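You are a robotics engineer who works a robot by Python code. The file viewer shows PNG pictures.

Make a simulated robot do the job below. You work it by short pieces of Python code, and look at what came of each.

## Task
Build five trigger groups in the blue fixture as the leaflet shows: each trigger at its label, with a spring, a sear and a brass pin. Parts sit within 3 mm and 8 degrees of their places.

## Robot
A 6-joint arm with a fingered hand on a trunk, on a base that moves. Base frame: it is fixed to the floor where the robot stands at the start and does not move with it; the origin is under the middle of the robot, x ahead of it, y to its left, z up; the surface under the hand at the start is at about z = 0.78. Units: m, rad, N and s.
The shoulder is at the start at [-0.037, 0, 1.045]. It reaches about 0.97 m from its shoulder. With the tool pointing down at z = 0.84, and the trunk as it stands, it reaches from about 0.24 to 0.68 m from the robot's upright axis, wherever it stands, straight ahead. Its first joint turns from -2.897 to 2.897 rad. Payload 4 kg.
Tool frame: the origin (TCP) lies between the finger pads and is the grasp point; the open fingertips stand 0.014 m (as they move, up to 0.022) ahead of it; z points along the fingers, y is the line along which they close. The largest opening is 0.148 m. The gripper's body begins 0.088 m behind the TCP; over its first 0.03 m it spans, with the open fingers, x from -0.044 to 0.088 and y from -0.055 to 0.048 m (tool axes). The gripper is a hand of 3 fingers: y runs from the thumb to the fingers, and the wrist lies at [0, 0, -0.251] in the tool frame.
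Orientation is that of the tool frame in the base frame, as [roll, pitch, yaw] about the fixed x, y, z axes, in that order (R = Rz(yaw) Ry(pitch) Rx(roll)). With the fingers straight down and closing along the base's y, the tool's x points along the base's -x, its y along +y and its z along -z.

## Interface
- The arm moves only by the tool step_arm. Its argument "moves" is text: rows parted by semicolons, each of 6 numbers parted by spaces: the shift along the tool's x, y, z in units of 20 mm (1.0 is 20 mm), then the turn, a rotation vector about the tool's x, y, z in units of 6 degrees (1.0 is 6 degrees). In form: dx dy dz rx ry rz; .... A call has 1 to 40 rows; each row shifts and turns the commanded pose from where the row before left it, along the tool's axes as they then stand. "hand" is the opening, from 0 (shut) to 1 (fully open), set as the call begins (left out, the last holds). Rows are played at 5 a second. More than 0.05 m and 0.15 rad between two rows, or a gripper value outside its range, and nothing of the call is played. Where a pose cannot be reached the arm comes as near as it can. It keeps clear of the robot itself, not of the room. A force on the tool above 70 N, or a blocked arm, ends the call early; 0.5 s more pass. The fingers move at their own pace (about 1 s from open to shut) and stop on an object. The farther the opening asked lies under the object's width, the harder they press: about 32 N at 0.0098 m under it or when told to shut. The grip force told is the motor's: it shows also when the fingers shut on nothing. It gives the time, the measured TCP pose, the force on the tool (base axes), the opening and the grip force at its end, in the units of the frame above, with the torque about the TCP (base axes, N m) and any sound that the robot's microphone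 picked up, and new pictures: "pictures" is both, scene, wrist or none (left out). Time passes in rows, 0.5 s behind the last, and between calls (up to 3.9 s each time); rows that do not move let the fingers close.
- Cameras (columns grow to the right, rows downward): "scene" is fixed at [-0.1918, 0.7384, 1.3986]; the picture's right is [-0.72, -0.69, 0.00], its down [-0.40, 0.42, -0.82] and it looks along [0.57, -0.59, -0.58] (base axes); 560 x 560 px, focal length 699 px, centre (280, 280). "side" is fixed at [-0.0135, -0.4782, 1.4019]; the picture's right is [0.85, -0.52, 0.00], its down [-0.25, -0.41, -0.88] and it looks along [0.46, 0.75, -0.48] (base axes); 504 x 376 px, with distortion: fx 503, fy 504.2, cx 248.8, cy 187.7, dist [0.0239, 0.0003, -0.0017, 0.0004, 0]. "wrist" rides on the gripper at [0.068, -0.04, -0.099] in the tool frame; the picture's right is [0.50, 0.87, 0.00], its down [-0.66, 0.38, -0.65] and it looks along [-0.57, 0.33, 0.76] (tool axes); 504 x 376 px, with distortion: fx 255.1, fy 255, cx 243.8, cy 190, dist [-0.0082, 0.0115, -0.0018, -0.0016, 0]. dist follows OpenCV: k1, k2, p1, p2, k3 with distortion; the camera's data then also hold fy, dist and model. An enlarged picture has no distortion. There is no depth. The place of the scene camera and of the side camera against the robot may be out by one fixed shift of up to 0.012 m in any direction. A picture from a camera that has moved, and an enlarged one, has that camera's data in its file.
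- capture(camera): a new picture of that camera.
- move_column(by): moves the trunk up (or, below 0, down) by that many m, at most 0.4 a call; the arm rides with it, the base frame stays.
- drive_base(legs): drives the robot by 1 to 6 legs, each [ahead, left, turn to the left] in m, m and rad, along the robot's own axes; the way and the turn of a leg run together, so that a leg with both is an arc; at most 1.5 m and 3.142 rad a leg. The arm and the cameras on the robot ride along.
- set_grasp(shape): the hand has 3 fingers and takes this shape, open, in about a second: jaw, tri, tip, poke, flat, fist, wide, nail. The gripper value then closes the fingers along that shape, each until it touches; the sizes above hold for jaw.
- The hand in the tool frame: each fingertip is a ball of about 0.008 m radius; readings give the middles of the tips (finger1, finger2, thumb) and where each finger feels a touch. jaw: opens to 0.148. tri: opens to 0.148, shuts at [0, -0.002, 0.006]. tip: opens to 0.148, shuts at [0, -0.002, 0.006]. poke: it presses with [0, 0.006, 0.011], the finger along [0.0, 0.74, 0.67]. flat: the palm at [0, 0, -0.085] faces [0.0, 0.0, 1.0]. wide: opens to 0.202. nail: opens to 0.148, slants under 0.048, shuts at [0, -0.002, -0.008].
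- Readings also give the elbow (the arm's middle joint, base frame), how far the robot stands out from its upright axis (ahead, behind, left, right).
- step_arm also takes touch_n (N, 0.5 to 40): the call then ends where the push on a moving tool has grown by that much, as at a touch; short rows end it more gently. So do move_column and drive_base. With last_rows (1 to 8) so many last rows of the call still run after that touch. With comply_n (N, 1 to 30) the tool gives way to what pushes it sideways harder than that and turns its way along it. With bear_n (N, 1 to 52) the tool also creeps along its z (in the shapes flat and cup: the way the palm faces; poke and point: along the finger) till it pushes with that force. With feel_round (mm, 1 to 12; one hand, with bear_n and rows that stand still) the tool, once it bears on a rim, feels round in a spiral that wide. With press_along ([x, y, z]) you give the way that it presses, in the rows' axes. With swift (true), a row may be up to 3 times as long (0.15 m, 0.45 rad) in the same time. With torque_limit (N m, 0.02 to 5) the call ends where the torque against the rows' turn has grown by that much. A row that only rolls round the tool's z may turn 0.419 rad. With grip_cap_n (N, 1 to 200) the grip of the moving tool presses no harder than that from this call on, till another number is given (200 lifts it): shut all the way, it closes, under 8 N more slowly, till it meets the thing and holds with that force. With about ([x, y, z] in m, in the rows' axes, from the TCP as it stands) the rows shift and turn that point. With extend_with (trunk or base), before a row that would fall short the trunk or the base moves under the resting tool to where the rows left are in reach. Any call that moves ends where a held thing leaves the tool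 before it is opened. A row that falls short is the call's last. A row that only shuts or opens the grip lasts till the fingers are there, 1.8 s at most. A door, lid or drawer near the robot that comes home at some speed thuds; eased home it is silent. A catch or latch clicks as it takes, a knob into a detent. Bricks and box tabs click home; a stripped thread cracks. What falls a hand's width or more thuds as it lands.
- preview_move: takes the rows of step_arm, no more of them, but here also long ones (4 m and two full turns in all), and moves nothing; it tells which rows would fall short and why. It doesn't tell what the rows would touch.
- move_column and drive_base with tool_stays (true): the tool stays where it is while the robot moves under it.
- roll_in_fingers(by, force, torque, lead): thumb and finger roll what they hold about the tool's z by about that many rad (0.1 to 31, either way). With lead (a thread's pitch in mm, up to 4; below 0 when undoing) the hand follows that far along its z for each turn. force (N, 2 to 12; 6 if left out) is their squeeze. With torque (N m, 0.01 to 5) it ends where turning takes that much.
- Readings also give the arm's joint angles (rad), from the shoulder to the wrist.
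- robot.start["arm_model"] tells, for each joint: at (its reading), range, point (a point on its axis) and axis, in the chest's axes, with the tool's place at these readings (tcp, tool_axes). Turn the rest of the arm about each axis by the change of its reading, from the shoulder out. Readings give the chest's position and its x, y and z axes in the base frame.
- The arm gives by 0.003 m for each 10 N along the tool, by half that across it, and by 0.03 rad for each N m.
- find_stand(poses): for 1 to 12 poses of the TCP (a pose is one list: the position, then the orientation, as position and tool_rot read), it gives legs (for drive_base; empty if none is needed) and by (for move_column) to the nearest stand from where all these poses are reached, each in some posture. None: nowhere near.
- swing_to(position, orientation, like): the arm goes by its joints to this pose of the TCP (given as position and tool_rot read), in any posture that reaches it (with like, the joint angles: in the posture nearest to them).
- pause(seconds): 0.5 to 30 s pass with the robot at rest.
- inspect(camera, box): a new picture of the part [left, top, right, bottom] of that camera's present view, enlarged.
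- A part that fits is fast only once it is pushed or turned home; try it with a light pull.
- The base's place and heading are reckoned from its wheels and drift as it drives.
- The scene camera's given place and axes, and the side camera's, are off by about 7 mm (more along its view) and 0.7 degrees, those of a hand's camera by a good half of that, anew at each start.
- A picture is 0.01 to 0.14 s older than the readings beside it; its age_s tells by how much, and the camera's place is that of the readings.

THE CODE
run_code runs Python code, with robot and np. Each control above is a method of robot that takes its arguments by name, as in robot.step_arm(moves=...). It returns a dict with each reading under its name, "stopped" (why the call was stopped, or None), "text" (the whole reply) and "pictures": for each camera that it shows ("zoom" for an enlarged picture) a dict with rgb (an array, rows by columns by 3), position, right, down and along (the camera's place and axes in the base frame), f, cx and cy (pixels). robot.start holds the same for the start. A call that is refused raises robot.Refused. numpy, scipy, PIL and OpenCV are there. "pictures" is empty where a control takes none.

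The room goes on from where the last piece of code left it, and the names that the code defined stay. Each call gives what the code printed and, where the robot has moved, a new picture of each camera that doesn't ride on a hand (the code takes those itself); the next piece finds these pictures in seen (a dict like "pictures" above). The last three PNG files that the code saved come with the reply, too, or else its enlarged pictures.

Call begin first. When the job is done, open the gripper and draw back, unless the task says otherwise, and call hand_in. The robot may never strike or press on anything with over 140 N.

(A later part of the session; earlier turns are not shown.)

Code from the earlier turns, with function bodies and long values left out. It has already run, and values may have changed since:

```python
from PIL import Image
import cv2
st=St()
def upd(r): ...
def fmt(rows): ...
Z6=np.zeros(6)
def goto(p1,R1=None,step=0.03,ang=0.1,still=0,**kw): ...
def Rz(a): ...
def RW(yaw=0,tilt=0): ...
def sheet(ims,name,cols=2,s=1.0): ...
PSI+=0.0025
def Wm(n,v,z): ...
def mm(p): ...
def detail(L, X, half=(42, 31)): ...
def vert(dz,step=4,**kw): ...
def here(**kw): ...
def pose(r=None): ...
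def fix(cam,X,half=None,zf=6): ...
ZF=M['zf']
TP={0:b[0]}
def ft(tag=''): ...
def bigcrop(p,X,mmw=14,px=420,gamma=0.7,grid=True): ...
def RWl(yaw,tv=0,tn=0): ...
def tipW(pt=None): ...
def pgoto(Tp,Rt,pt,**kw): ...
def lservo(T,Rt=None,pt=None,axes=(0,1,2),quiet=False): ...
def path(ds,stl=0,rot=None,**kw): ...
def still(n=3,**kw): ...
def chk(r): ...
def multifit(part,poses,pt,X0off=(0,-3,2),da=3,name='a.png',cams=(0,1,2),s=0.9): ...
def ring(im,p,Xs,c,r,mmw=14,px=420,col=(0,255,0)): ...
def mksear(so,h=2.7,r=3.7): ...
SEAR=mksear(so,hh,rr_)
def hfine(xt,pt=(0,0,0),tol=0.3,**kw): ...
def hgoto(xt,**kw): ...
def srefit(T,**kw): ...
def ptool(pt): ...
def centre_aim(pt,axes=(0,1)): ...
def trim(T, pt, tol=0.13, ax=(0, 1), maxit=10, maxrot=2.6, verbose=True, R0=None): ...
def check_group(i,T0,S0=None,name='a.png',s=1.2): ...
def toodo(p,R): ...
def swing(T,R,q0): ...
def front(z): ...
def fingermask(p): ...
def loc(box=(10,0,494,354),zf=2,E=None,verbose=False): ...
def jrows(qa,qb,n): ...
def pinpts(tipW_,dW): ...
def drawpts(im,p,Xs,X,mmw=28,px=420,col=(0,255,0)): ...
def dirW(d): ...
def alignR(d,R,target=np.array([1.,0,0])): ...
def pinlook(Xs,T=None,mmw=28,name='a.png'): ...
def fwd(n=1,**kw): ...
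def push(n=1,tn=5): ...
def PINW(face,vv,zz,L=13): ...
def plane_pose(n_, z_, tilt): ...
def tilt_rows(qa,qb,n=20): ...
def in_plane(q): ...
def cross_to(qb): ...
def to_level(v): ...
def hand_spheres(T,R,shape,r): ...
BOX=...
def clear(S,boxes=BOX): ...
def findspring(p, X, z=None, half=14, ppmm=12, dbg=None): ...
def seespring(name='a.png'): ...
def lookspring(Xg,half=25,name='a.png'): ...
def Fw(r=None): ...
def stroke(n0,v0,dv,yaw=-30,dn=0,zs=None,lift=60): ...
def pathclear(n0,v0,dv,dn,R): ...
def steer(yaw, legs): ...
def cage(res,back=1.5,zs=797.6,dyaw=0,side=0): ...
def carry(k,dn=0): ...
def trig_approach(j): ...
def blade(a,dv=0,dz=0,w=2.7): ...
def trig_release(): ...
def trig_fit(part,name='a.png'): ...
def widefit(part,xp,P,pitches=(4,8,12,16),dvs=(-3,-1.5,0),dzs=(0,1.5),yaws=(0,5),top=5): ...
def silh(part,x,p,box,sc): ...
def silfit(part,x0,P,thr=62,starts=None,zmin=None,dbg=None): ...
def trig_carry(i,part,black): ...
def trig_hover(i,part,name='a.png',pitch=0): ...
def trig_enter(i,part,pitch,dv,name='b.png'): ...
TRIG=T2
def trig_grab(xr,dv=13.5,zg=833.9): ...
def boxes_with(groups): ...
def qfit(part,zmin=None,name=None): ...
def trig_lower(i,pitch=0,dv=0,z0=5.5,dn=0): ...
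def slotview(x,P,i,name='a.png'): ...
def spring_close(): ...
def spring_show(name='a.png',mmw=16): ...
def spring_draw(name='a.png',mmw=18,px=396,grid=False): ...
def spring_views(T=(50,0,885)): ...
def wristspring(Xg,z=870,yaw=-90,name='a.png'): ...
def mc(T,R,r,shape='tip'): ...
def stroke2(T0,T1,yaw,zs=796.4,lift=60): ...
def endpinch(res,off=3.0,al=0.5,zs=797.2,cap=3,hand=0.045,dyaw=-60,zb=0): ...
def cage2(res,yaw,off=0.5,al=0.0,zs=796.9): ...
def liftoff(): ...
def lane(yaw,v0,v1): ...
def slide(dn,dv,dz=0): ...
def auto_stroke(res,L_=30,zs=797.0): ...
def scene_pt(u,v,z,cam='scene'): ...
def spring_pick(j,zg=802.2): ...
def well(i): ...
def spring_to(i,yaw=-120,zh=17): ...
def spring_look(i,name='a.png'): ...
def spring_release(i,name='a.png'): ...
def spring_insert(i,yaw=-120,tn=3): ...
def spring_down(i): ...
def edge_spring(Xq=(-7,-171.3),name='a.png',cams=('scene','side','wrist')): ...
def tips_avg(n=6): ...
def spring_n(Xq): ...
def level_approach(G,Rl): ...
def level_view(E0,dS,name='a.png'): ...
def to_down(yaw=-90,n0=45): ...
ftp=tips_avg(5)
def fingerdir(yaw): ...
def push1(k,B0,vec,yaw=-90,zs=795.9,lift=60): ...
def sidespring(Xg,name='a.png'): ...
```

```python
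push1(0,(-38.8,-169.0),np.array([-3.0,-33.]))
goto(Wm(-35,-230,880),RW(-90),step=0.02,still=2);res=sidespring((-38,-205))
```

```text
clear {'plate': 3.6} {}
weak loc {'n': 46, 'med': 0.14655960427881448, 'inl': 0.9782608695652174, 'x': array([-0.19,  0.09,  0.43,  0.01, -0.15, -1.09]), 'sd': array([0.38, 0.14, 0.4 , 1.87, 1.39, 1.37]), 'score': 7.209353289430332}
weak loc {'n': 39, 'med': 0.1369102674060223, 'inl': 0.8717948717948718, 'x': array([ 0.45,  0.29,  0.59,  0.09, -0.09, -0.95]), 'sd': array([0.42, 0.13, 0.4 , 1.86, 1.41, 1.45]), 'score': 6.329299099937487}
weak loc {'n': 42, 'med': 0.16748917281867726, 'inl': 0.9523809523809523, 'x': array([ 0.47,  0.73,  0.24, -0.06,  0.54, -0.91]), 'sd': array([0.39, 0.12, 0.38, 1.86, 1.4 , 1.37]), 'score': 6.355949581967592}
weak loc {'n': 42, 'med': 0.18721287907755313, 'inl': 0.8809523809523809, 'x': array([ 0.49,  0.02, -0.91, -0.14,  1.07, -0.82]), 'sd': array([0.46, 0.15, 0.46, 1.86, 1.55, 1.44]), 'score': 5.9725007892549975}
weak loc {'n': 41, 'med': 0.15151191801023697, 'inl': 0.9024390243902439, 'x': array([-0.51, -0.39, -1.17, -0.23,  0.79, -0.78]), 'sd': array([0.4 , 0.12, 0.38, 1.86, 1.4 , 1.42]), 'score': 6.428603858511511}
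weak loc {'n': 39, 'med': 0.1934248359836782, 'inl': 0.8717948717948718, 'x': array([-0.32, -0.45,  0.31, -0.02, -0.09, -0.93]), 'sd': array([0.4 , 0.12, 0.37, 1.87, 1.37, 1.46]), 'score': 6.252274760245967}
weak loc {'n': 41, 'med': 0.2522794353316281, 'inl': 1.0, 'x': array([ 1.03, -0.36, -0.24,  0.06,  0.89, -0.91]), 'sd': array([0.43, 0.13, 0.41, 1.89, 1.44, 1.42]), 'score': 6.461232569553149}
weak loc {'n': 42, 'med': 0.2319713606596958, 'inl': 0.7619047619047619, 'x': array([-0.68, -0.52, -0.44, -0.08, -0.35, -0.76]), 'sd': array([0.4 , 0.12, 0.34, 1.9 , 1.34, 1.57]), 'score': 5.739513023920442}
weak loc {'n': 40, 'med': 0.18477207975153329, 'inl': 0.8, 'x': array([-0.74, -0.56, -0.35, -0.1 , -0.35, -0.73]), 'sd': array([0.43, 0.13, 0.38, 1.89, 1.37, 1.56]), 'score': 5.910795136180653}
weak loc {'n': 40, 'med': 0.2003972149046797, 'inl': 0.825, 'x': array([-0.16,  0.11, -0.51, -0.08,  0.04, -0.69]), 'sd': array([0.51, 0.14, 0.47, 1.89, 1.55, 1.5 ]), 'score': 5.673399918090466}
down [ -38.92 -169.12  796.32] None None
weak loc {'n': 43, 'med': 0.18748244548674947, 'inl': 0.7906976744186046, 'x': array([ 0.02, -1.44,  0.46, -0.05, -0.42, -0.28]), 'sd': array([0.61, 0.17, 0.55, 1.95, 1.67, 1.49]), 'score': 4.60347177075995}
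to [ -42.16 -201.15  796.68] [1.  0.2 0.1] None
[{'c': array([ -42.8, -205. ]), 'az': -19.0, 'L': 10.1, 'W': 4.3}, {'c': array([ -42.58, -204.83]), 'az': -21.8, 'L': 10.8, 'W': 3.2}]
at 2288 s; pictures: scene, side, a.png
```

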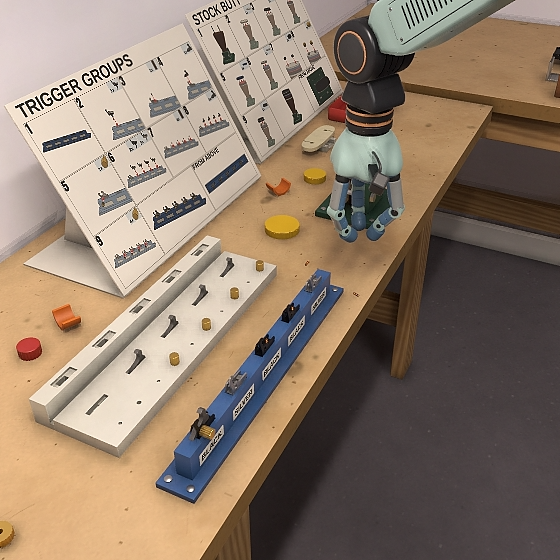

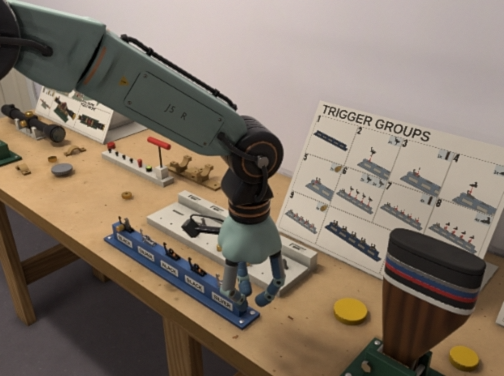

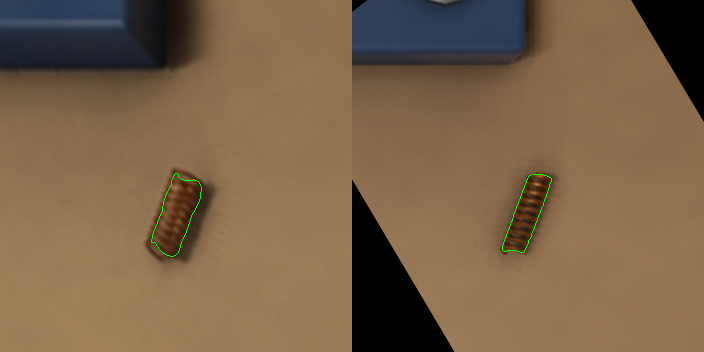

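```python
import inspect
import time
t0=time.time()
here()
res,im=findspring(detail(st.L,np.array([-42.6,-204.8,780.05]),(50,40)),np.array([-42.6,-204.8,780.05]),half=18,ppmm=10)
print(res)
Image.fromarray(im).save('a.png')
for az in (-21,159):
    for v in (-204.8,-215,-225,-235):
        print(az,v,mc((-42.6,v,779.4),RW(az),14.5,'nail'))
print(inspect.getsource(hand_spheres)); print(BOX); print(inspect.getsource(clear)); print(time.time()-t0)
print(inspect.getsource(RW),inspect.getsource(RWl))
```

```text
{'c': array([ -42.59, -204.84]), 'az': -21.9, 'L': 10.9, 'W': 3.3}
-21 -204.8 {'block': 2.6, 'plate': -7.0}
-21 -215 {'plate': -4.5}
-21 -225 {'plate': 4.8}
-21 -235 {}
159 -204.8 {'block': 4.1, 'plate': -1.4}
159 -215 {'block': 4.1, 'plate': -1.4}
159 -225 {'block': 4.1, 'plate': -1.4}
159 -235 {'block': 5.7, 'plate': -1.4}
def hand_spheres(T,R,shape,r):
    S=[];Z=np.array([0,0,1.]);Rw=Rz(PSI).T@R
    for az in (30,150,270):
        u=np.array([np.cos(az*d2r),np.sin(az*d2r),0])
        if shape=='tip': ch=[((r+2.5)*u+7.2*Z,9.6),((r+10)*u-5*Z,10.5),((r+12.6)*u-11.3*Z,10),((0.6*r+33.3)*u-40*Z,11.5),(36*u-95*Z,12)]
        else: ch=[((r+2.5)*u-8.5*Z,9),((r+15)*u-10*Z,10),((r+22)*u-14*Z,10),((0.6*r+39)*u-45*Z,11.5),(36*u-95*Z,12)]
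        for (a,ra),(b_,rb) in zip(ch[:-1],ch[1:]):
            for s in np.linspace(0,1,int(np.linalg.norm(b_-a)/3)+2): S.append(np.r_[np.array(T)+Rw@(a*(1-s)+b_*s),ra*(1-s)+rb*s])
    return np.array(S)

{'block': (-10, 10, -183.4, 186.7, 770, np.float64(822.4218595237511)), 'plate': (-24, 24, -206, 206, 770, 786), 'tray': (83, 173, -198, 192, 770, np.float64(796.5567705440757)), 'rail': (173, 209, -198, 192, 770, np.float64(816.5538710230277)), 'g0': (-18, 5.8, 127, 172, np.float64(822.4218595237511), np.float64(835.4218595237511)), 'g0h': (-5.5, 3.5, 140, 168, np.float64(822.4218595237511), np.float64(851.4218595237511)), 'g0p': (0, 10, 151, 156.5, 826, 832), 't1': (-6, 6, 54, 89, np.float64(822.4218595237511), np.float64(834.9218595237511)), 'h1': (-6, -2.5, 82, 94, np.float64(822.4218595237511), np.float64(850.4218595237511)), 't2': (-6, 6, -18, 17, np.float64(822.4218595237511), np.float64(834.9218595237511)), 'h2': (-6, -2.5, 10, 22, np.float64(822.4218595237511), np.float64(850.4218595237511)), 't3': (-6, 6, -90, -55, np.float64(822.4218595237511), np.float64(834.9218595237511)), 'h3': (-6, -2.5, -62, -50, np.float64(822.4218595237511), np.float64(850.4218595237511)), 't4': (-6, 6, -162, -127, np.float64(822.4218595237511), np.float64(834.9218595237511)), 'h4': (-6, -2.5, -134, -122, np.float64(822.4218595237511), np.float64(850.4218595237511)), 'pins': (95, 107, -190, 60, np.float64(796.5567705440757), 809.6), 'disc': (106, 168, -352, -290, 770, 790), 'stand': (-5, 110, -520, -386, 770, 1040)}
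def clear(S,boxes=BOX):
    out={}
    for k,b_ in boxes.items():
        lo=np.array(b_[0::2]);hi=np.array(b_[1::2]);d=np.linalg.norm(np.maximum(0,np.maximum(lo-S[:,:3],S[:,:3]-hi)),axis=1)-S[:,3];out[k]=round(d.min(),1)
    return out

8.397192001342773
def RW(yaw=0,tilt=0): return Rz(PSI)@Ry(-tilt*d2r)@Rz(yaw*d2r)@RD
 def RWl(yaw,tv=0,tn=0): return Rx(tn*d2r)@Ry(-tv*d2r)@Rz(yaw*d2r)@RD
at 2288 s; pictures: a.png
```

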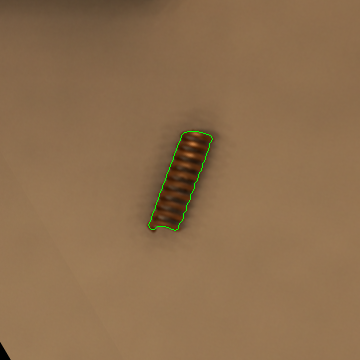

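```python
for az in (160,163,166,169,172):
    print(az,mc((-42.6,-204.8,779.4),RW(az),14.5,'nail'),mc((-44,-204.3,779.4),RW(az),14.5,'nail'))
print(st.r['joints'] if 'joints' in st.r else st.r.keys())
am=robot.start['arm_model'];print([j['range'] for j in am['joints']] if 'joints' in am else am)
```

```text
160 {'block': 4.9, 'plate': -1.0} {'plate': 0.3}
163 {'plate': 0.4} {'plate': 1.7}
166 {'plate': 1.9} {'plate': 3.2}
169 {'plate': 2.7} {'plate': 3.0}
172 {'plate': 1.8} {'plate': 2.1}
dict_keys(['stopped', 'text', 'clock', 'position', 'tool_rot', 'force', 'mean force', 'torque', 'width', 'gripper_force', 'shape', 'fingertips', 'joint angles', 'elbow', "joints allow a turn about the tool's z of", 'trunk travel left (down, up)', 'robot x, y, heading', 'stands out', 'chest position', 'chest axes', 'pictures'])
{'at': [0.11641, -0.01309, 0.0, 1.81968, 0.02286, 1.15488, -1.69454], 'range': [[-2.86234, 2.86234], [-1.46608, 2.05949], [0.0, 0.0], [0.03491, 2.56563], [-2.86234, 2.86234], [-2.00713, 2.00713], [-3.00197, 3.00197]], 'point': [[0.03, 0.0, -0.1675], [0.03, 0.0, 0.0], [0.0285, 0.0002, 0.1123], [0.0629, -0.0038, 0.3749], [0.1785, -0.0174, 0.386], [0.4055, -0.0439, 0.3311], [0.4181, -0.0439, 0.2622]], 'axis': [[0.0, 0.0, -1.0], [0.1161, 0.9932, 0.0], [0.0, 0.0, 0.0], [0.1161, 0.9932, 0.0], [0.9657, -0.1129, -0.2337], [0.1214, 0.9924, 0.0223], [0.1804, 0.0, -0.9836]], 'slides': [False, False, False, False, False, False, False], 'tcp': [0.4507, -0.0439, 0.0845], 'tool_axes': [[-0.9836, 0.0, -0.1804], [0.0, 1.0, 0.0], [0.1804, 0.0, -0.9836]]}
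at 2288 s; pictures: none, as the robot has not moved
```

```python
print(type(TRIG),TRIG.keys() if isinstance(TRIG,dict) else len(TRIG))
def desc(o,d=0):
    if isinstance(o,dict):
        for k,v in o.items(): print(' '*d,k);desc(v,d+2)
    elif isinstance(o,(list,tuple)):
        if len(o)<12:
            for v in o: desc(v,d+2)
        else: print(' '*d,'list',len(o))
    elif isinstance(o,np.ndarray): print(' '*d,o.shape,o.round(1).tolist() if o.size<70 else (o.min(0).round(1),o.max(0).round(1)))
    else: print(' '*d,o)
desc(TRIG)
print(TP[4])
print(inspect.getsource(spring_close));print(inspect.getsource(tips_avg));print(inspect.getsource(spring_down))
```

```text
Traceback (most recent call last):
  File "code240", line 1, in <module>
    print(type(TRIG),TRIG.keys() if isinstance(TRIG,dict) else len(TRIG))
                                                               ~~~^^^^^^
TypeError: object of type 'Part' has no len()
at 2288 s; pictures: none, as the robot has not moved
```

```python
def desc(o,d=0):
    if isinstance(o,dict):
        for k,v in o.items(): print(' '*d,k);desc(v,d+2)
    elif isinstance(o,(list,tuple)):
        if len(o)<12:
            for v in o: desc(v,d+2)
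        else: print(' '*d,'list',len(o))
    elif isinstance(o,np.ndarray): print(' '*d,o.shape,o.round(1).tolist() if o.size<70 else (o.min(0).round(1),o.max(0).round(1)))
    else: print(' '*d,o)
desc(vars(TRIG))
print(TP[4])
```

```text
pl
       -5.2
       -3.1
       list 17
           9.55
           6.45
           2.8
         1
         3
         4
         5
         8
         9
         15
         16
       3.1
       5.2
       list 13
           9.55
           6.45
           2.8
         1
         3
         4
         5
         8
         12
       -2.8
       2.8
       list 13
         2
         3
         4
         5
         8
         9
         10
       -5.2
       5.2
           16.5
           -3
           16.5
           0.3
           -14.3
           0.3
           -13
           -3
         3
 E
   (76, 2, 3) (array([[ -5.2, -16.7, -28.4],
       [ -5.2, -16.7, -29.6]]), array([[ 5.2, 16.6, 22.1],
       [ 5.2, 21.7, 23. ]]))
[  -0.51500586 -144.75157957  822.70091586   -0.41322014   -0.11534692   -0.46958838]
at 2288 s; pictures: none, as the robot has not moved
```

```python
for pl in TRIG.pl: print(pl[0],pl[1],np.round(pl[2],1).tolist())
print('SEAR')
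for pl in SEAR.pl: print(pl[0],pl[1],np.round(pl[2],1).tolist(),pl[3] if len(pl)>3 else '')
X=np.array([0,-160,ZF+5]);P=[fix('scene',X,half=(45,45)),fix('side',X,half=(45,45))]
sheet([bigcrop(p,X,70,500,gamma=0.6,grid=False) for p in P],'a.png',2)
```

```text
-5.2 -3.1 [[6.3, 12.2], [5.5, 11.7], [1.9, 8.2], [0.9, 7.8], [-15.6, 6.6], [-16.7, 4.4], [-15.3, 0.6], [-14.0, -2.5], [16.6, -2.5], [16.6, 7.1], [21.7, 23.0], [21.5, 25.0], [18.5, 27.5], [12.5, 25.5], [12.3, 24.3], [16.4, 22.1], [13.3, 12.2]]
3.1 5.2 [[6.3, 12.2], [5.5, 11.7], [1.9, 8.2], [0.9, 7.8], [-15.6, 6.6], [-16.7, 4.4], [-15.3, 0.6], [-14.0, -2.5], [16.6, -2.5], [16.6, 7.1], [16.3, 8.7], [13.8, 11.8], [12.8, 12.2]]
-2.8 2.8 [[5.1, -3.2], [5.0, -5.6], [2.9, -10.2], [2.5, -15.3], [3.4, -21.2], [5.0, -24.5], [10.1, -29.6], [9.5, -30.1], [6.5, -28.4], [3.3, -25.6], [-0.3, -20.4], [-1.4, -15.4], [-1.5, -3.4]]
-5.2 5.2 [[16.5, -3.0], [16.5, 0.3], [-14.3, 0.3], [-13.0, -3.0]]
SEAR
-2.7310596024820177 2.7310596024820177 [[-4.1, 19.4], [-8.0, 22.2], [-12.7, 19.5], [-13.6, 17.4], [-13.9, 10.9], [-15.0, 8.8], [-18.5, 6.0], [-18.1, -0.8], [-17.6, -1.4], [-7.5, -1.4], [-6.6, -1.8], [-3.7, -4.5], [-2.6, -5.1], [5.1, -5.0], [14.1, -4.5], [13.5, -3.4], [6.4, 2.5], [3.4, 4.5], [-2.2, 5.4], [-6.4, 7.7], [-8.2, 9.6], [-8.7, 16.4], [-8.3, 17.3]] [(0, 0, np.float64(3.949912280540019))]
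at 2288 s; pictures: a.png
```

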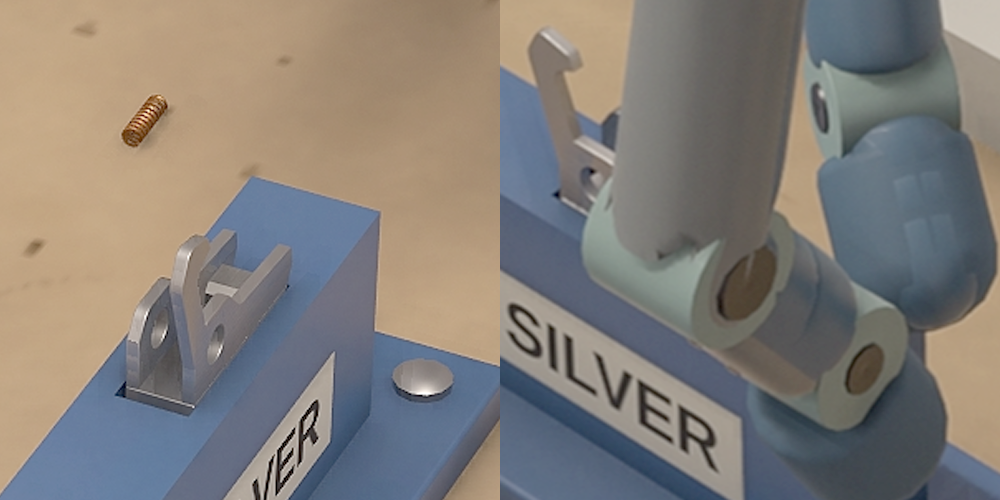

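```python
chk(goto(Wm(-43.4,-204.6,915),RW(-140),ang=0.12))
upd(robot.set_grasp(shape='nail'));still(6,hand=0.09)
chk(goto(Wm(-43.4,-204.6,900),RW(-195),ang=0.12))
chk(goto(Wm(-43.4,-204.6,845),RW(-195),step=0.01,still=2));print(here(),st.L['info'])
res,im=seespring()
X=np.array([-43,-195,800.]);P=[fix('scene',X,half=(70,70)),fix('side',X,half=(70,70))]
sheet([cv2.resize(im,(500,500))]+[bigcrop(p,X,140,500,gamma=0.7,grid=False) for p in P],'a.png',3)
```

```text
weak loc {'n': 43, 'med': 0.4687972393079431, 'inl': 0.5581395348837209, 'x': array([ 0.28,  0.33,  0.25,  0.02, -0.03, -0.25]), 'sd': array([0.21, 0.15, 0.5 , 1.97, 2.  , 1.88]), 'score': 3.7652364914010676}
[ -41.58430614 -203.43218386  844.32919679] {'n': 43, 'med': 0.4687972393079431, 'inl': 0.5581395348837209, 'x': array([ 0.28,  0.33,  0.25,  0.02, -0.03, -0.25]), 'sd': array([0.21, 0.15, 0.5 , 1.97, 2.  , 1.88]), 'score': 3.7652364914010676}
tcp [ -41.58 -203.43  844.33] spring {'c': array([ -42.39, -203.72]), 'az': -21.2, 'L': 11.6, 'W': 3.4} [-0.8 -0.3]
at 2299 s; pictures: scene, side, a.png
```

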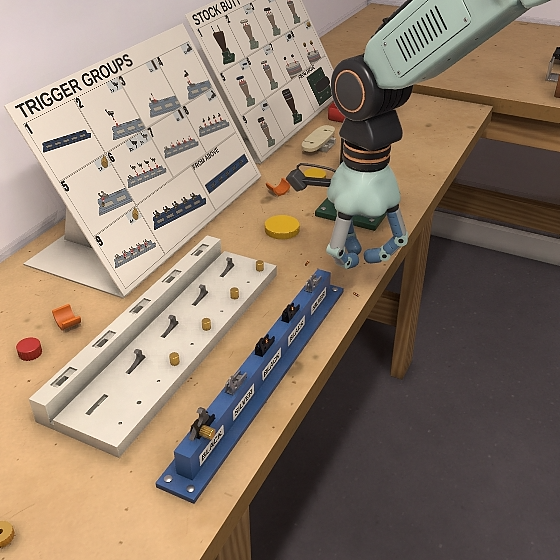

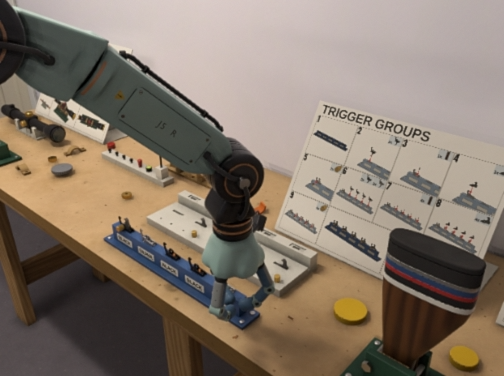

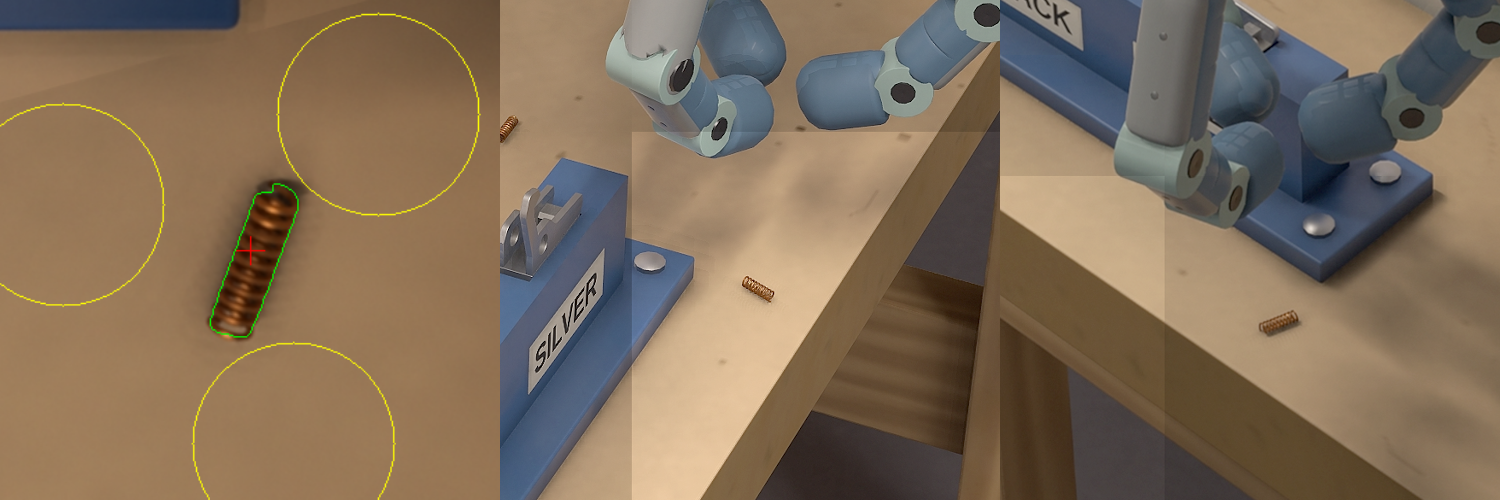

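```python
print(mm(pose()[0]))
r=chk(path([(-1.5/10,0,-4.4)]*10,stl=2,touch_n=4));print(r['stopped'],r.get('touch'),mm(pose()[0]))
print(here(),st.L['info']['n'],st.L['info']['inl'])
res,im=seespring()
X=np.array([-43,-195,795.]);P=[fix('scene',X,half=(70,70)),fix('side',X,half=(70,70))]
sheet([cv2.resize(im,(500,500))]+[bigcrop(p,X,120,500,gamma=0.7,grid=False) for p in P],'a.png',3)
```

```text
[ -43.44970267 -203.66767888  844.07895674]
None None [ -45.1748808  -204.19090008  800.27895674]
weak loc {'n': 37, 'med': 0.22496953611740458, 'inl': 0.7297297297297297, 'x': array([-0.21,  0.22, -0.25, -0.01, -0.03,  0.11]), 'sd': array([0.24, 0.09, 0.39, 1.99, 1.99, 1.95]), 'score': 3.9357706201247344}
[ -43.80802775 -203.9169827   800.02618379] 37 0.7297297297297297
tcp [ -43.81 -203.92  800.03] spring {'c': array([ -42.69, -204.79]), 'az': -19.7, 'L': 12.2, 'W': 3.9} [ 1.1 -0.9]
at 2301 s; pictures: scene, side, a.png
```

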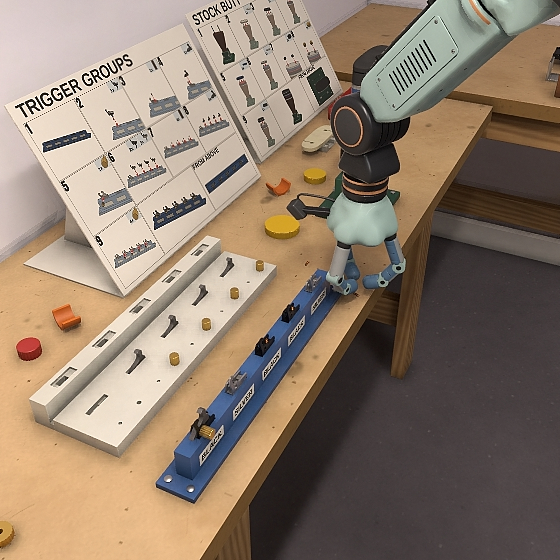

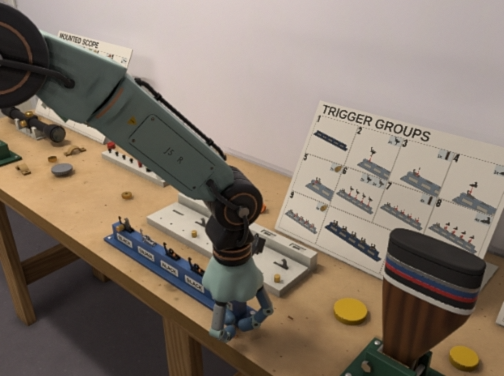

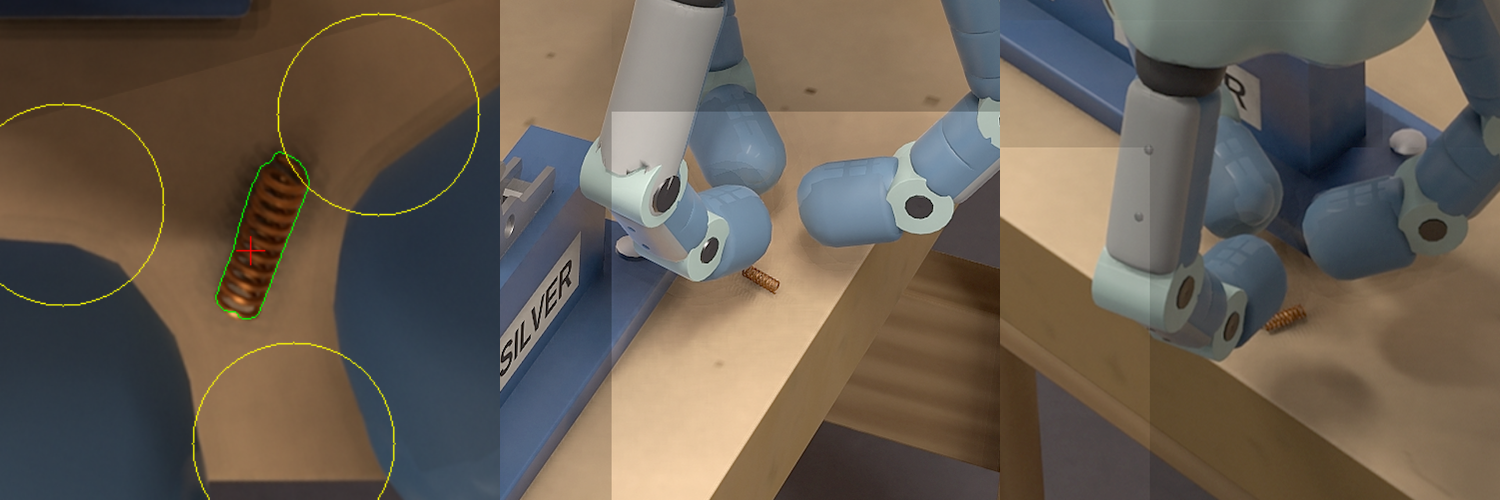

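```python
r=chk(path([(0.6/5,-0.8/5,-2)]*5,stl=2,touch_n=3));print(r['stopped'],r.get('touch'),mm(pose()[0]))
print(here(),st.L['info']['n'],st.L['info']['inl']);res,im0=seespring()
if not r['stopped'] and not r.get('touch'):
    r=chk(vert(-6,step=1.2,stl=2,touch_n=3));print(r['stopped'],r.get('touch'),mm(pose()[0]),Fw())
print(here(),st.L['info']['n'],st.L['info']['inl'])
res,im=seespring()
X=np.array([-43,-195,790.]);P=[fix('scene',X,half=(70,70))]
sheet([cv2.resize(im0,(500,500)),cv2.resize(im,(500,500))]+[bigcrop(p,X,120,500,gamma=0.7,grid=False) for p in P],'a.png',3)
```

```text
None None [ -44.05297272 -203.5897992   792.07895674]
weak loc {'n': 43, 'med': 0.3081764672136294, 'inl': 0.7441860465116279, 'x': array([-0.13,  0.09, -1.19, -0.18, -0.04, -0.07]), 'sd': array([0.22, 0.14, 0.38, 1.97, 1.99, 1.87]), 'score': 3.430495600655011}
[ -42.65269186 -203.46269872  790.89034943] 43 0.7441860465116279
tcp [ -42.65 -203.46  790.89] spring {'c': array([ -42.5 , -203.54]), 'az': -19.3, 'L': 12.6, 'W': 4.1} [ 0.2 -0.1]
None None [ -43.90830405 -203.1111856   783.47895674] [ 0.8  0.8 -0.5]
weak loc {'n': 24, 'med': 0.08947324205810825, 'inl': 0.9166666666666666, 'x': array([ 0.11, -0.07,  0.56,  0.11, -0.02, -0.03]), 'sd': array([0.24, 0.11, 0.27, 1.98, 1.99, 1.95]), 'score': 3.691245108837358}
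[ -43.82199512 -204.4110084   784.03906963] 24 0.9166666666666666
tcp [ -43.82 -204.41  784.04] spring {'c': array([ -44. , -204.7]), 'az': -18.5, 'L': 12.6, 'W': 3.9} [-0.2 -0.3]
at 2304 s; pictures: scene, side, a.png
```

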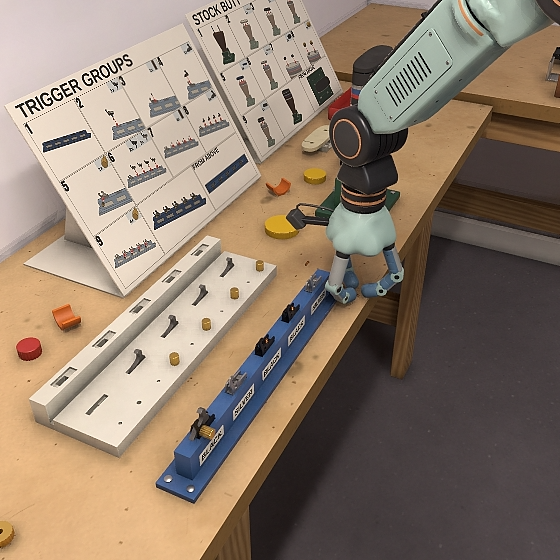

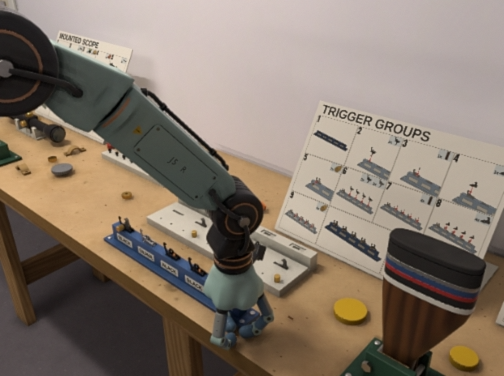

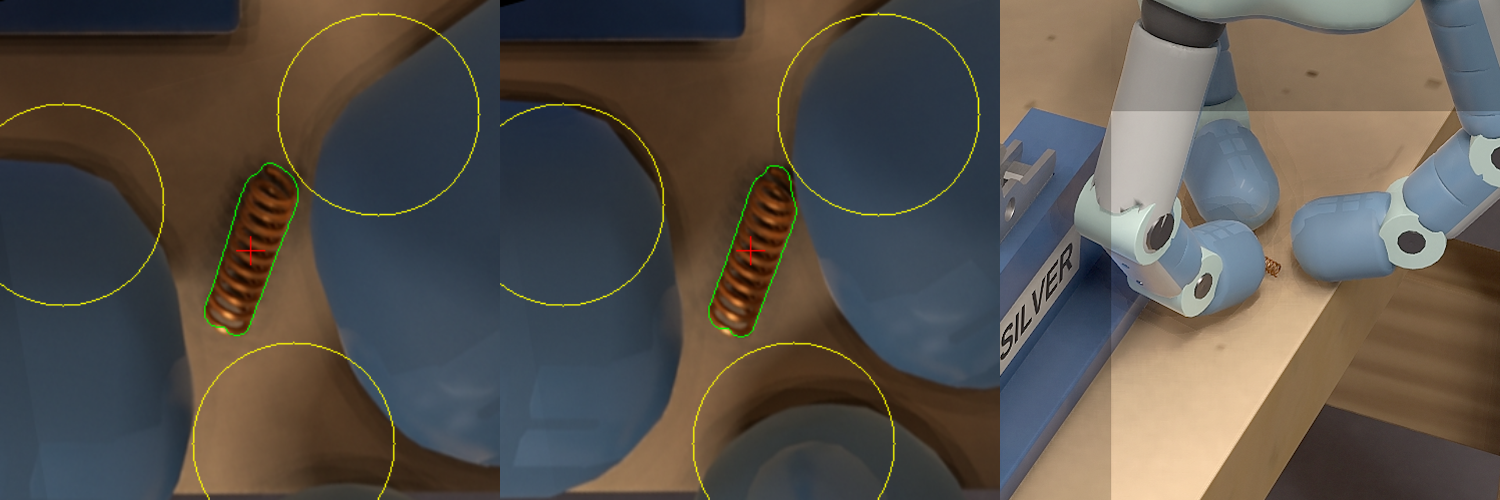

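```python
r=upd(robot.step_arm(moves=fmt([Z6]*10),bear_n=3));print(r['stopped'],mm(pose()[0]),Fw(),r.get('touch'))
if mm(pose()[0])[2]<780.6:
    r=upd(robot.step_arm(moves=fmt([Z6]*9),hand=0.0,grip_cap_n=5,bear_n=3));print(r['stopped'],mm(pose()[0]),Fw(),r.get('touch'));ft()
    r=vert(6,step=2,comply_n=None);r=vert(24,step=6,stl=2,comply_n=None);print(r['stopped'],r.get('touch'));ft()
here();x=mm(st.L['vp']);X=x+[0,0,0.5];P=[fix('scene',X,half=(25,25)),fix('side',X,half=(25,25)),detail(st.L,X,(30,25))]
sheet([bigcrop(p,X,44,480,gamma=0.7,grid=False) for p in P],'a.png',3)
```

```text
None [ -43.29828165 -204.54919557  779.47895674] [-0.3  0.5  3.4] [[0.0112, 0.007, -0.0014], [-0.0127, 0.0069, -0.0011], [0.0002, -0.0149, -0.0009]]
None [ -43.26934792 -204.45347285  779.17895674] [-0.7 -0.5  3.3] [[0.0069, 0.0008, -0.0027], [-0.0053, -0.0017, -0.0028], [0.0, -0.0044, -0.0024]]
 r [9.4 9.2 9.4] z [-8.6 -8.8 -9.5] w 0.0033 gf 5.2 F [-0.5, -0.7, 3.3] touch [[6.9, 0.8, -2.7], [-5.3, -1.7, -2.8], [0.0, -4.4, -2.4]]
None [[0.0053, -0.0005, -0.0021], [-0.0048, -0.0008, -0.0032], [-0.0021, -0.0037, -0.0026]]
 r [9.1 8.4 9.4] z [-8.7 -9.1 -9.5] w 0.0035 gf 4.7 F [0.2, -0.1, -0.5] touch [[5.3, -0.5, -2.1], [-4.8, -0.8, -3.2], [-2.1, -3.7, -2.6]]
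weak loc {'n': 34, 'med': 0.15634276582310364, 'inl': 0.6764705882352942, 'x': array([-0.22,  0.02, -0.54, -0.11, -0.  , -0.02]), 'sd': array([0.22, 0.1 , 0.59, 1.99, 2.  , 1.95]), 'score': 3.803667604366896}
at 2312 s; pictures: scene, side, a.png
```

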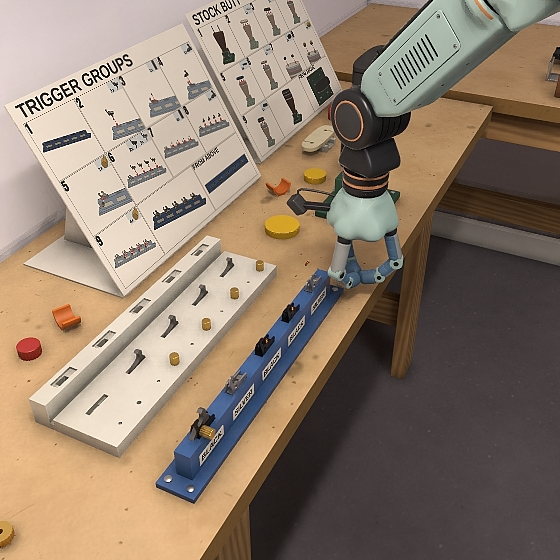

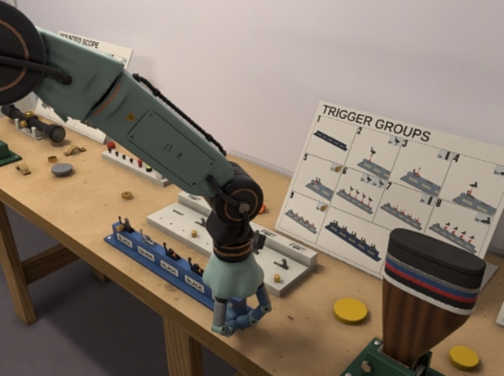

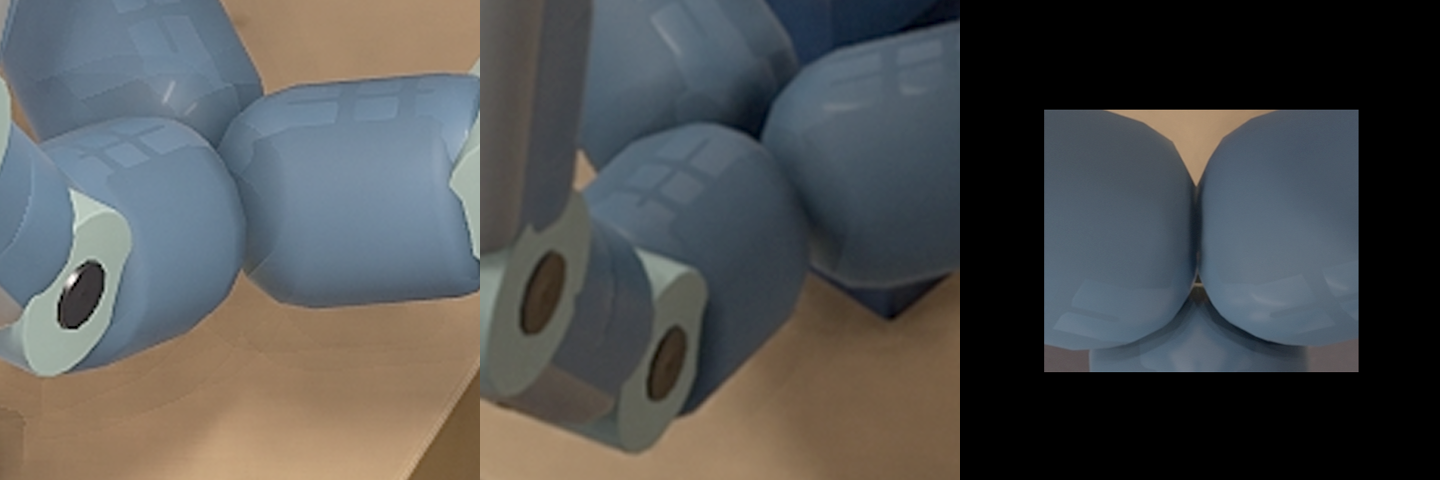

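```python
chk(goto(Wm(-43,-204.5,862),step=0.008))
chk(goto(Wm(0,-230,866),RW(-150),step=0.008,ang=0.08))
chk(goto(Wm(20,-225,866),RW(-80),step=0.008,ang=0.08))
r=chk(goto(Wm(-8,-178,866),RW(-5),step=0.008,ang=0.08,still=2));ft();print(here(),st.L['info']['n'],st.L['info']['inl'])
X=np.array([-43,-205,780.]);P=[fix('scene',X,half=(40,40)),fix('side',X,half=(40,40))]
sheet([bigcrop(p,X,70,480,gamma=0.7,grid=False) for p in P],'a.png',2)
```

```text
r [8.3 8.9 9.6] z [-9.  -8.5 -8. ] w 0.0032 gf 3.5 F [0.1, -0.4, 0.3] touch [[4.0, 0.0, -1.1], [-5.7, -2.2, -3.3], [-1.9, -3.4, -3.0]]
[  -6.16578693 -177.96884898  866.56609832] 183 0.8797814207650273
at 2324 s; pictures: scene, side, a.png
```

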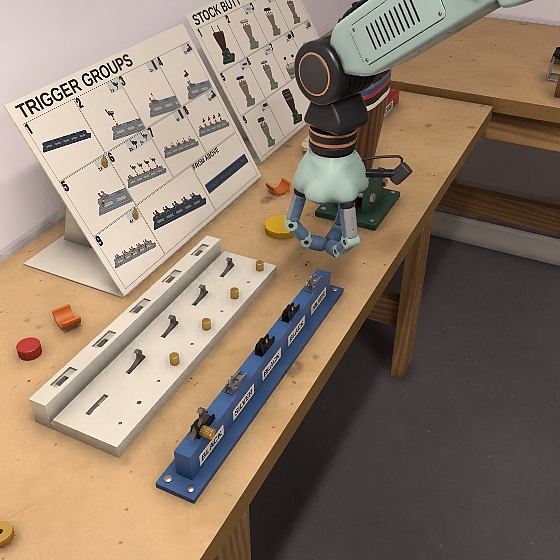

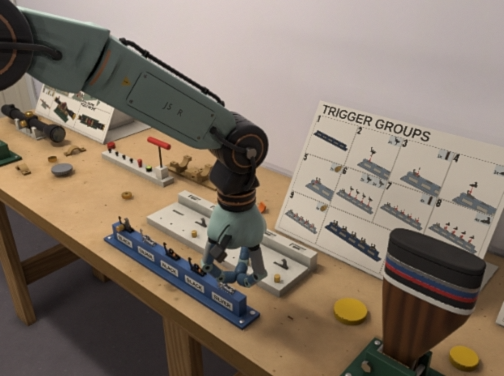

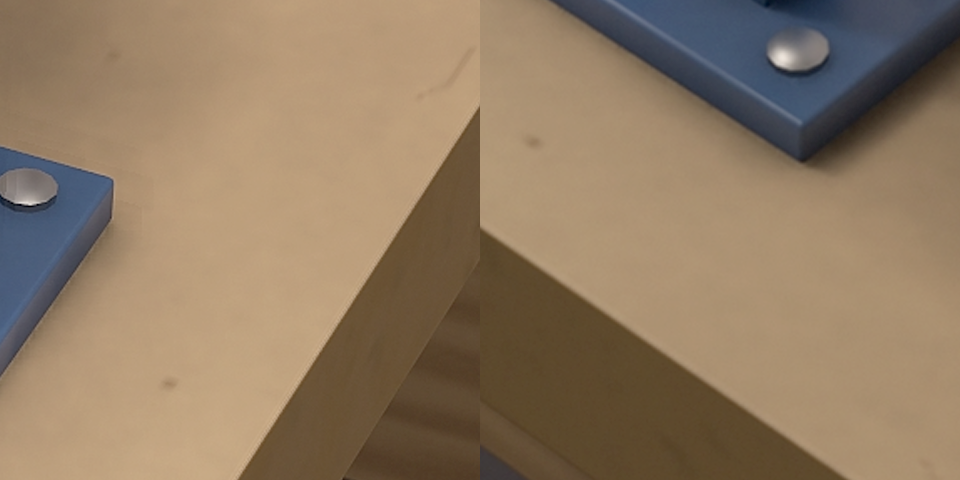

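```python
Rl0=RW(-5)
r=chk(goto(Wm(-10,-176.5,842),Rl0,step=0.005,touch_n=3,still=1))
x=lservo((-8.3,-176.3,838),Rl0)
r=chk(vert(-8,step=1,stl=2,touch_n=2.5));x=here();print(x.round(2),r['stopped']);ft()
X=np.array([-3,-170,ZF+5]);P=[fix('scene',X,half=(35,35)),fix('side',X,half=(35,35))]
sheet([bigcrop(p,X,60,560,gamma=0.7,grid=False) for p in P],'a.png',2)
```

```text
lservo err [-0.28  0.34 -0.4 ] [-4.1  0.9 -3.8]
[  -7.3  -175.97  830.16] None
 r [8.3 8.4 8.9] z [-9.  -8.1 -9. ] w 0.003 gf 3.6 F [1.2, -0.1, -0.3] touch [[2.9, 1.1, -3.5], [-4.7, -0.8, -2.5], [-1.7, -3.2, -3.7]]
at 2330 s; pictures: scene, side, a.png
```

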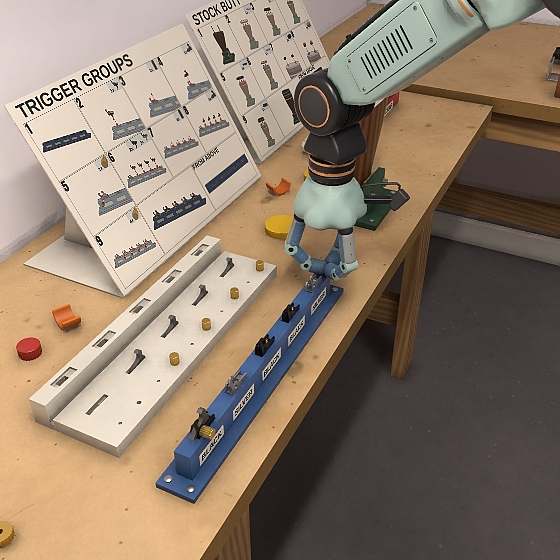

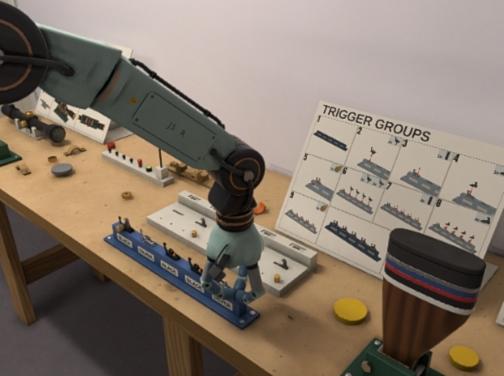

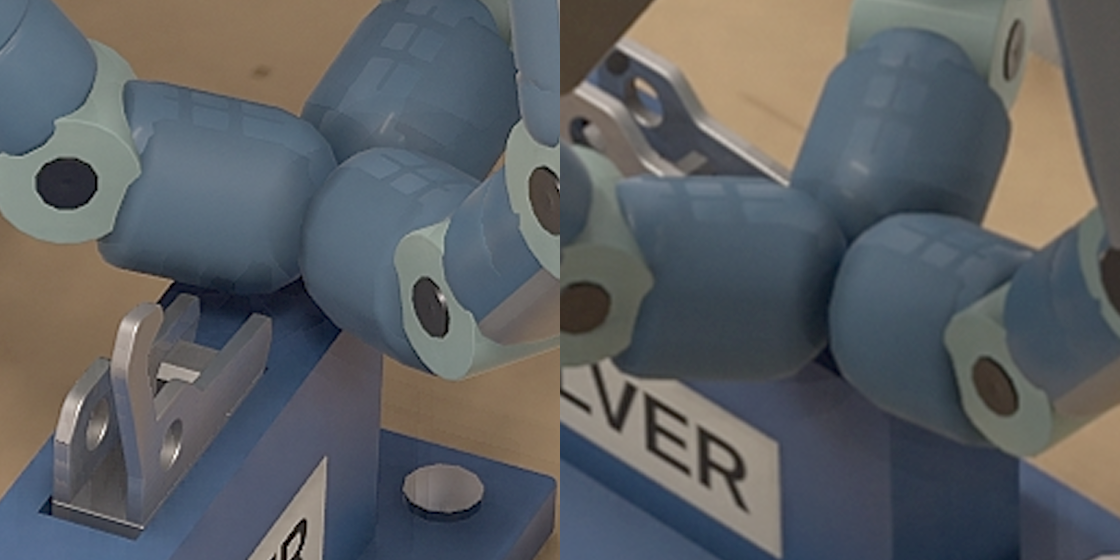

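```python
x=lservo((-8.4,-176.4,830),None)
for k in range(9):
    r=chk(vert(-1,stl=2,touch_n=2.5));x=here();F=Fw();print(x.round(2),F,r['stopped'],np.round(np.array(r.get('touch') or [0])*1e3,0).tolist())
    if r['stopped'] or x[2]<823.7 or F[2]>1.5: break
X=np.array([-3,-170,ZF+5]);P=[fix('scene',X,half=(35,35)),fix('side',X,half=(35,35))]
sheet([bigcrop(p,X,60,560,gamma=0.7,grid=False) for p in P],'a.png',2)
```

```text
lservo err [-0.54 -0.15 -0.46] 
[  -8.08 -176.14  829.51] [-1.4 -0.3  0.4] None [[3.0, 1.0, -4.0], [-5.0, -2.0, -4.0], [-3.0, -4.0, -3.0]]
[  -7.83 -176.21  828.26] [-0.6 -0.   0.3] None [[3.0, 0.0, -3.0], [-5.0, -2.0, -2.0], [-2.0, -4.0, -4.0]]
[  -7.97 -176.23  827.39] [ 0.2 -0.3  0.1] None [[3.0, 2.0, -4.0], [-5.0, -1.0, -4.0], [-2.0, -3.0, -5.0]]
[  -7.76 -176.21  825.99] [-0.7  0.3  0.2] None [[3.0, 1.0, -4.0], [-5.0, -1.0, -3.0], [-2.0, -3.0, -4.0]]
[  -7.69 -176.3   824.95] [ 2.2  0.3 -0.1] None [[3.0, 2.0, -4.0], [-5.0, -1.0, -3.0], [-2.0, -4.0, -4.0]]
[  -8.04 -176.16  824.25] [-0.3 -0.   0.3] None [[3.0, 1.0, -5.0], [-4.0, -0.0, -2.0], [-2.0, -4.0, -4.0]]
[  -7.74 -176.26  823.11] [0.2 0.1 0.3] None [[2.0, 1.0, -3.0], [-5.0, -1.0, -4.0], [-2.0, -3.0, -3.0]]
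at 2337 s; pictures: scene, side, a.png
```

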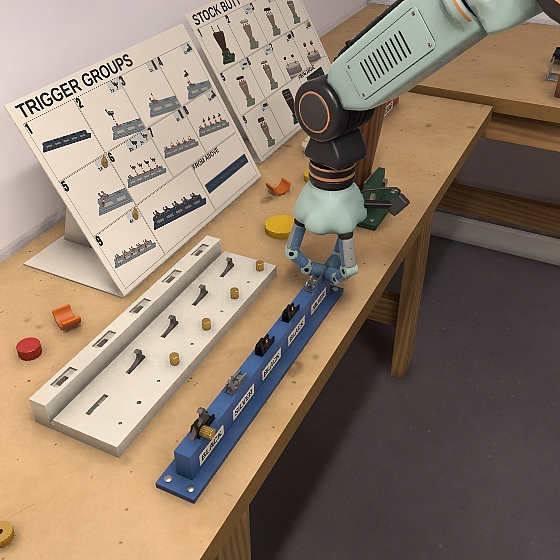

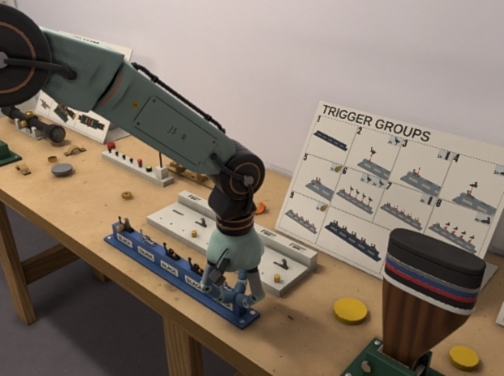

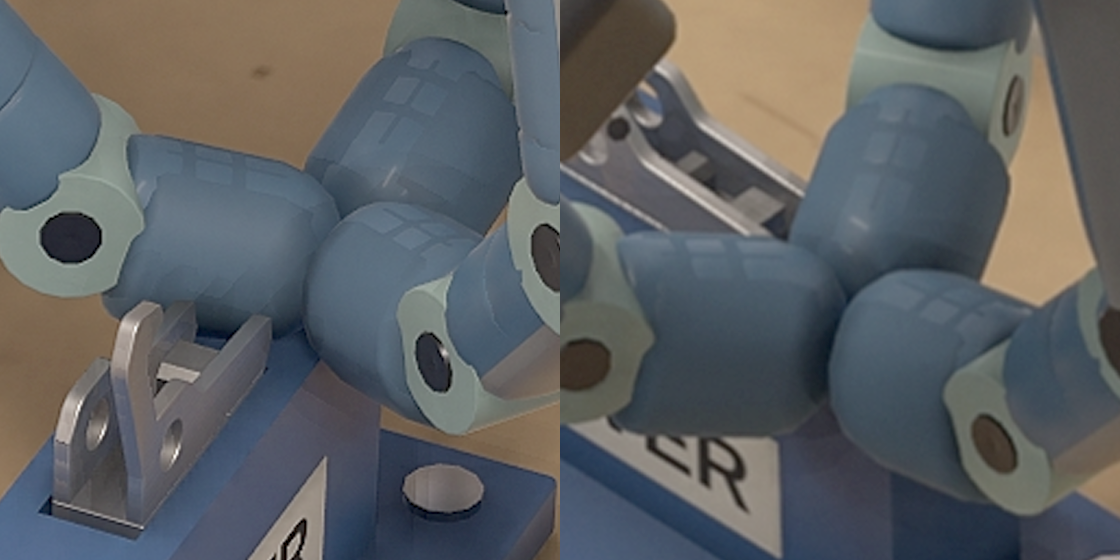

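```python
still(6,hand=0.045);ft();still(4,hand=0.075);ft();x=here();print(x.round(2))
edge_spring((-7,-177.8),cams=('wrist','scene','side'))
try: print(spring_n((-7,-177.8)))
except Exception as e: print(e)
```

```text
r [11.3 10.2 10.2] z [-8.8 -9.4 -9.3] w 0.0066 gf 0.0 F [-0.3, -0.1, 1.1] touch None
 r [12.7 12.3 13.9] z [-8.9 -8.5 -9.5] w 0.0117 gf 0.0 F [0.3, 0.1, 0.2] touch None
[  -7.82 -176.25  823.09]
(np.float64(-12.55), np.float64(-0.3), np.float64(-176.94), np.float64(-178.39))
at 2340 s; pictures: scene, side, a.png
```

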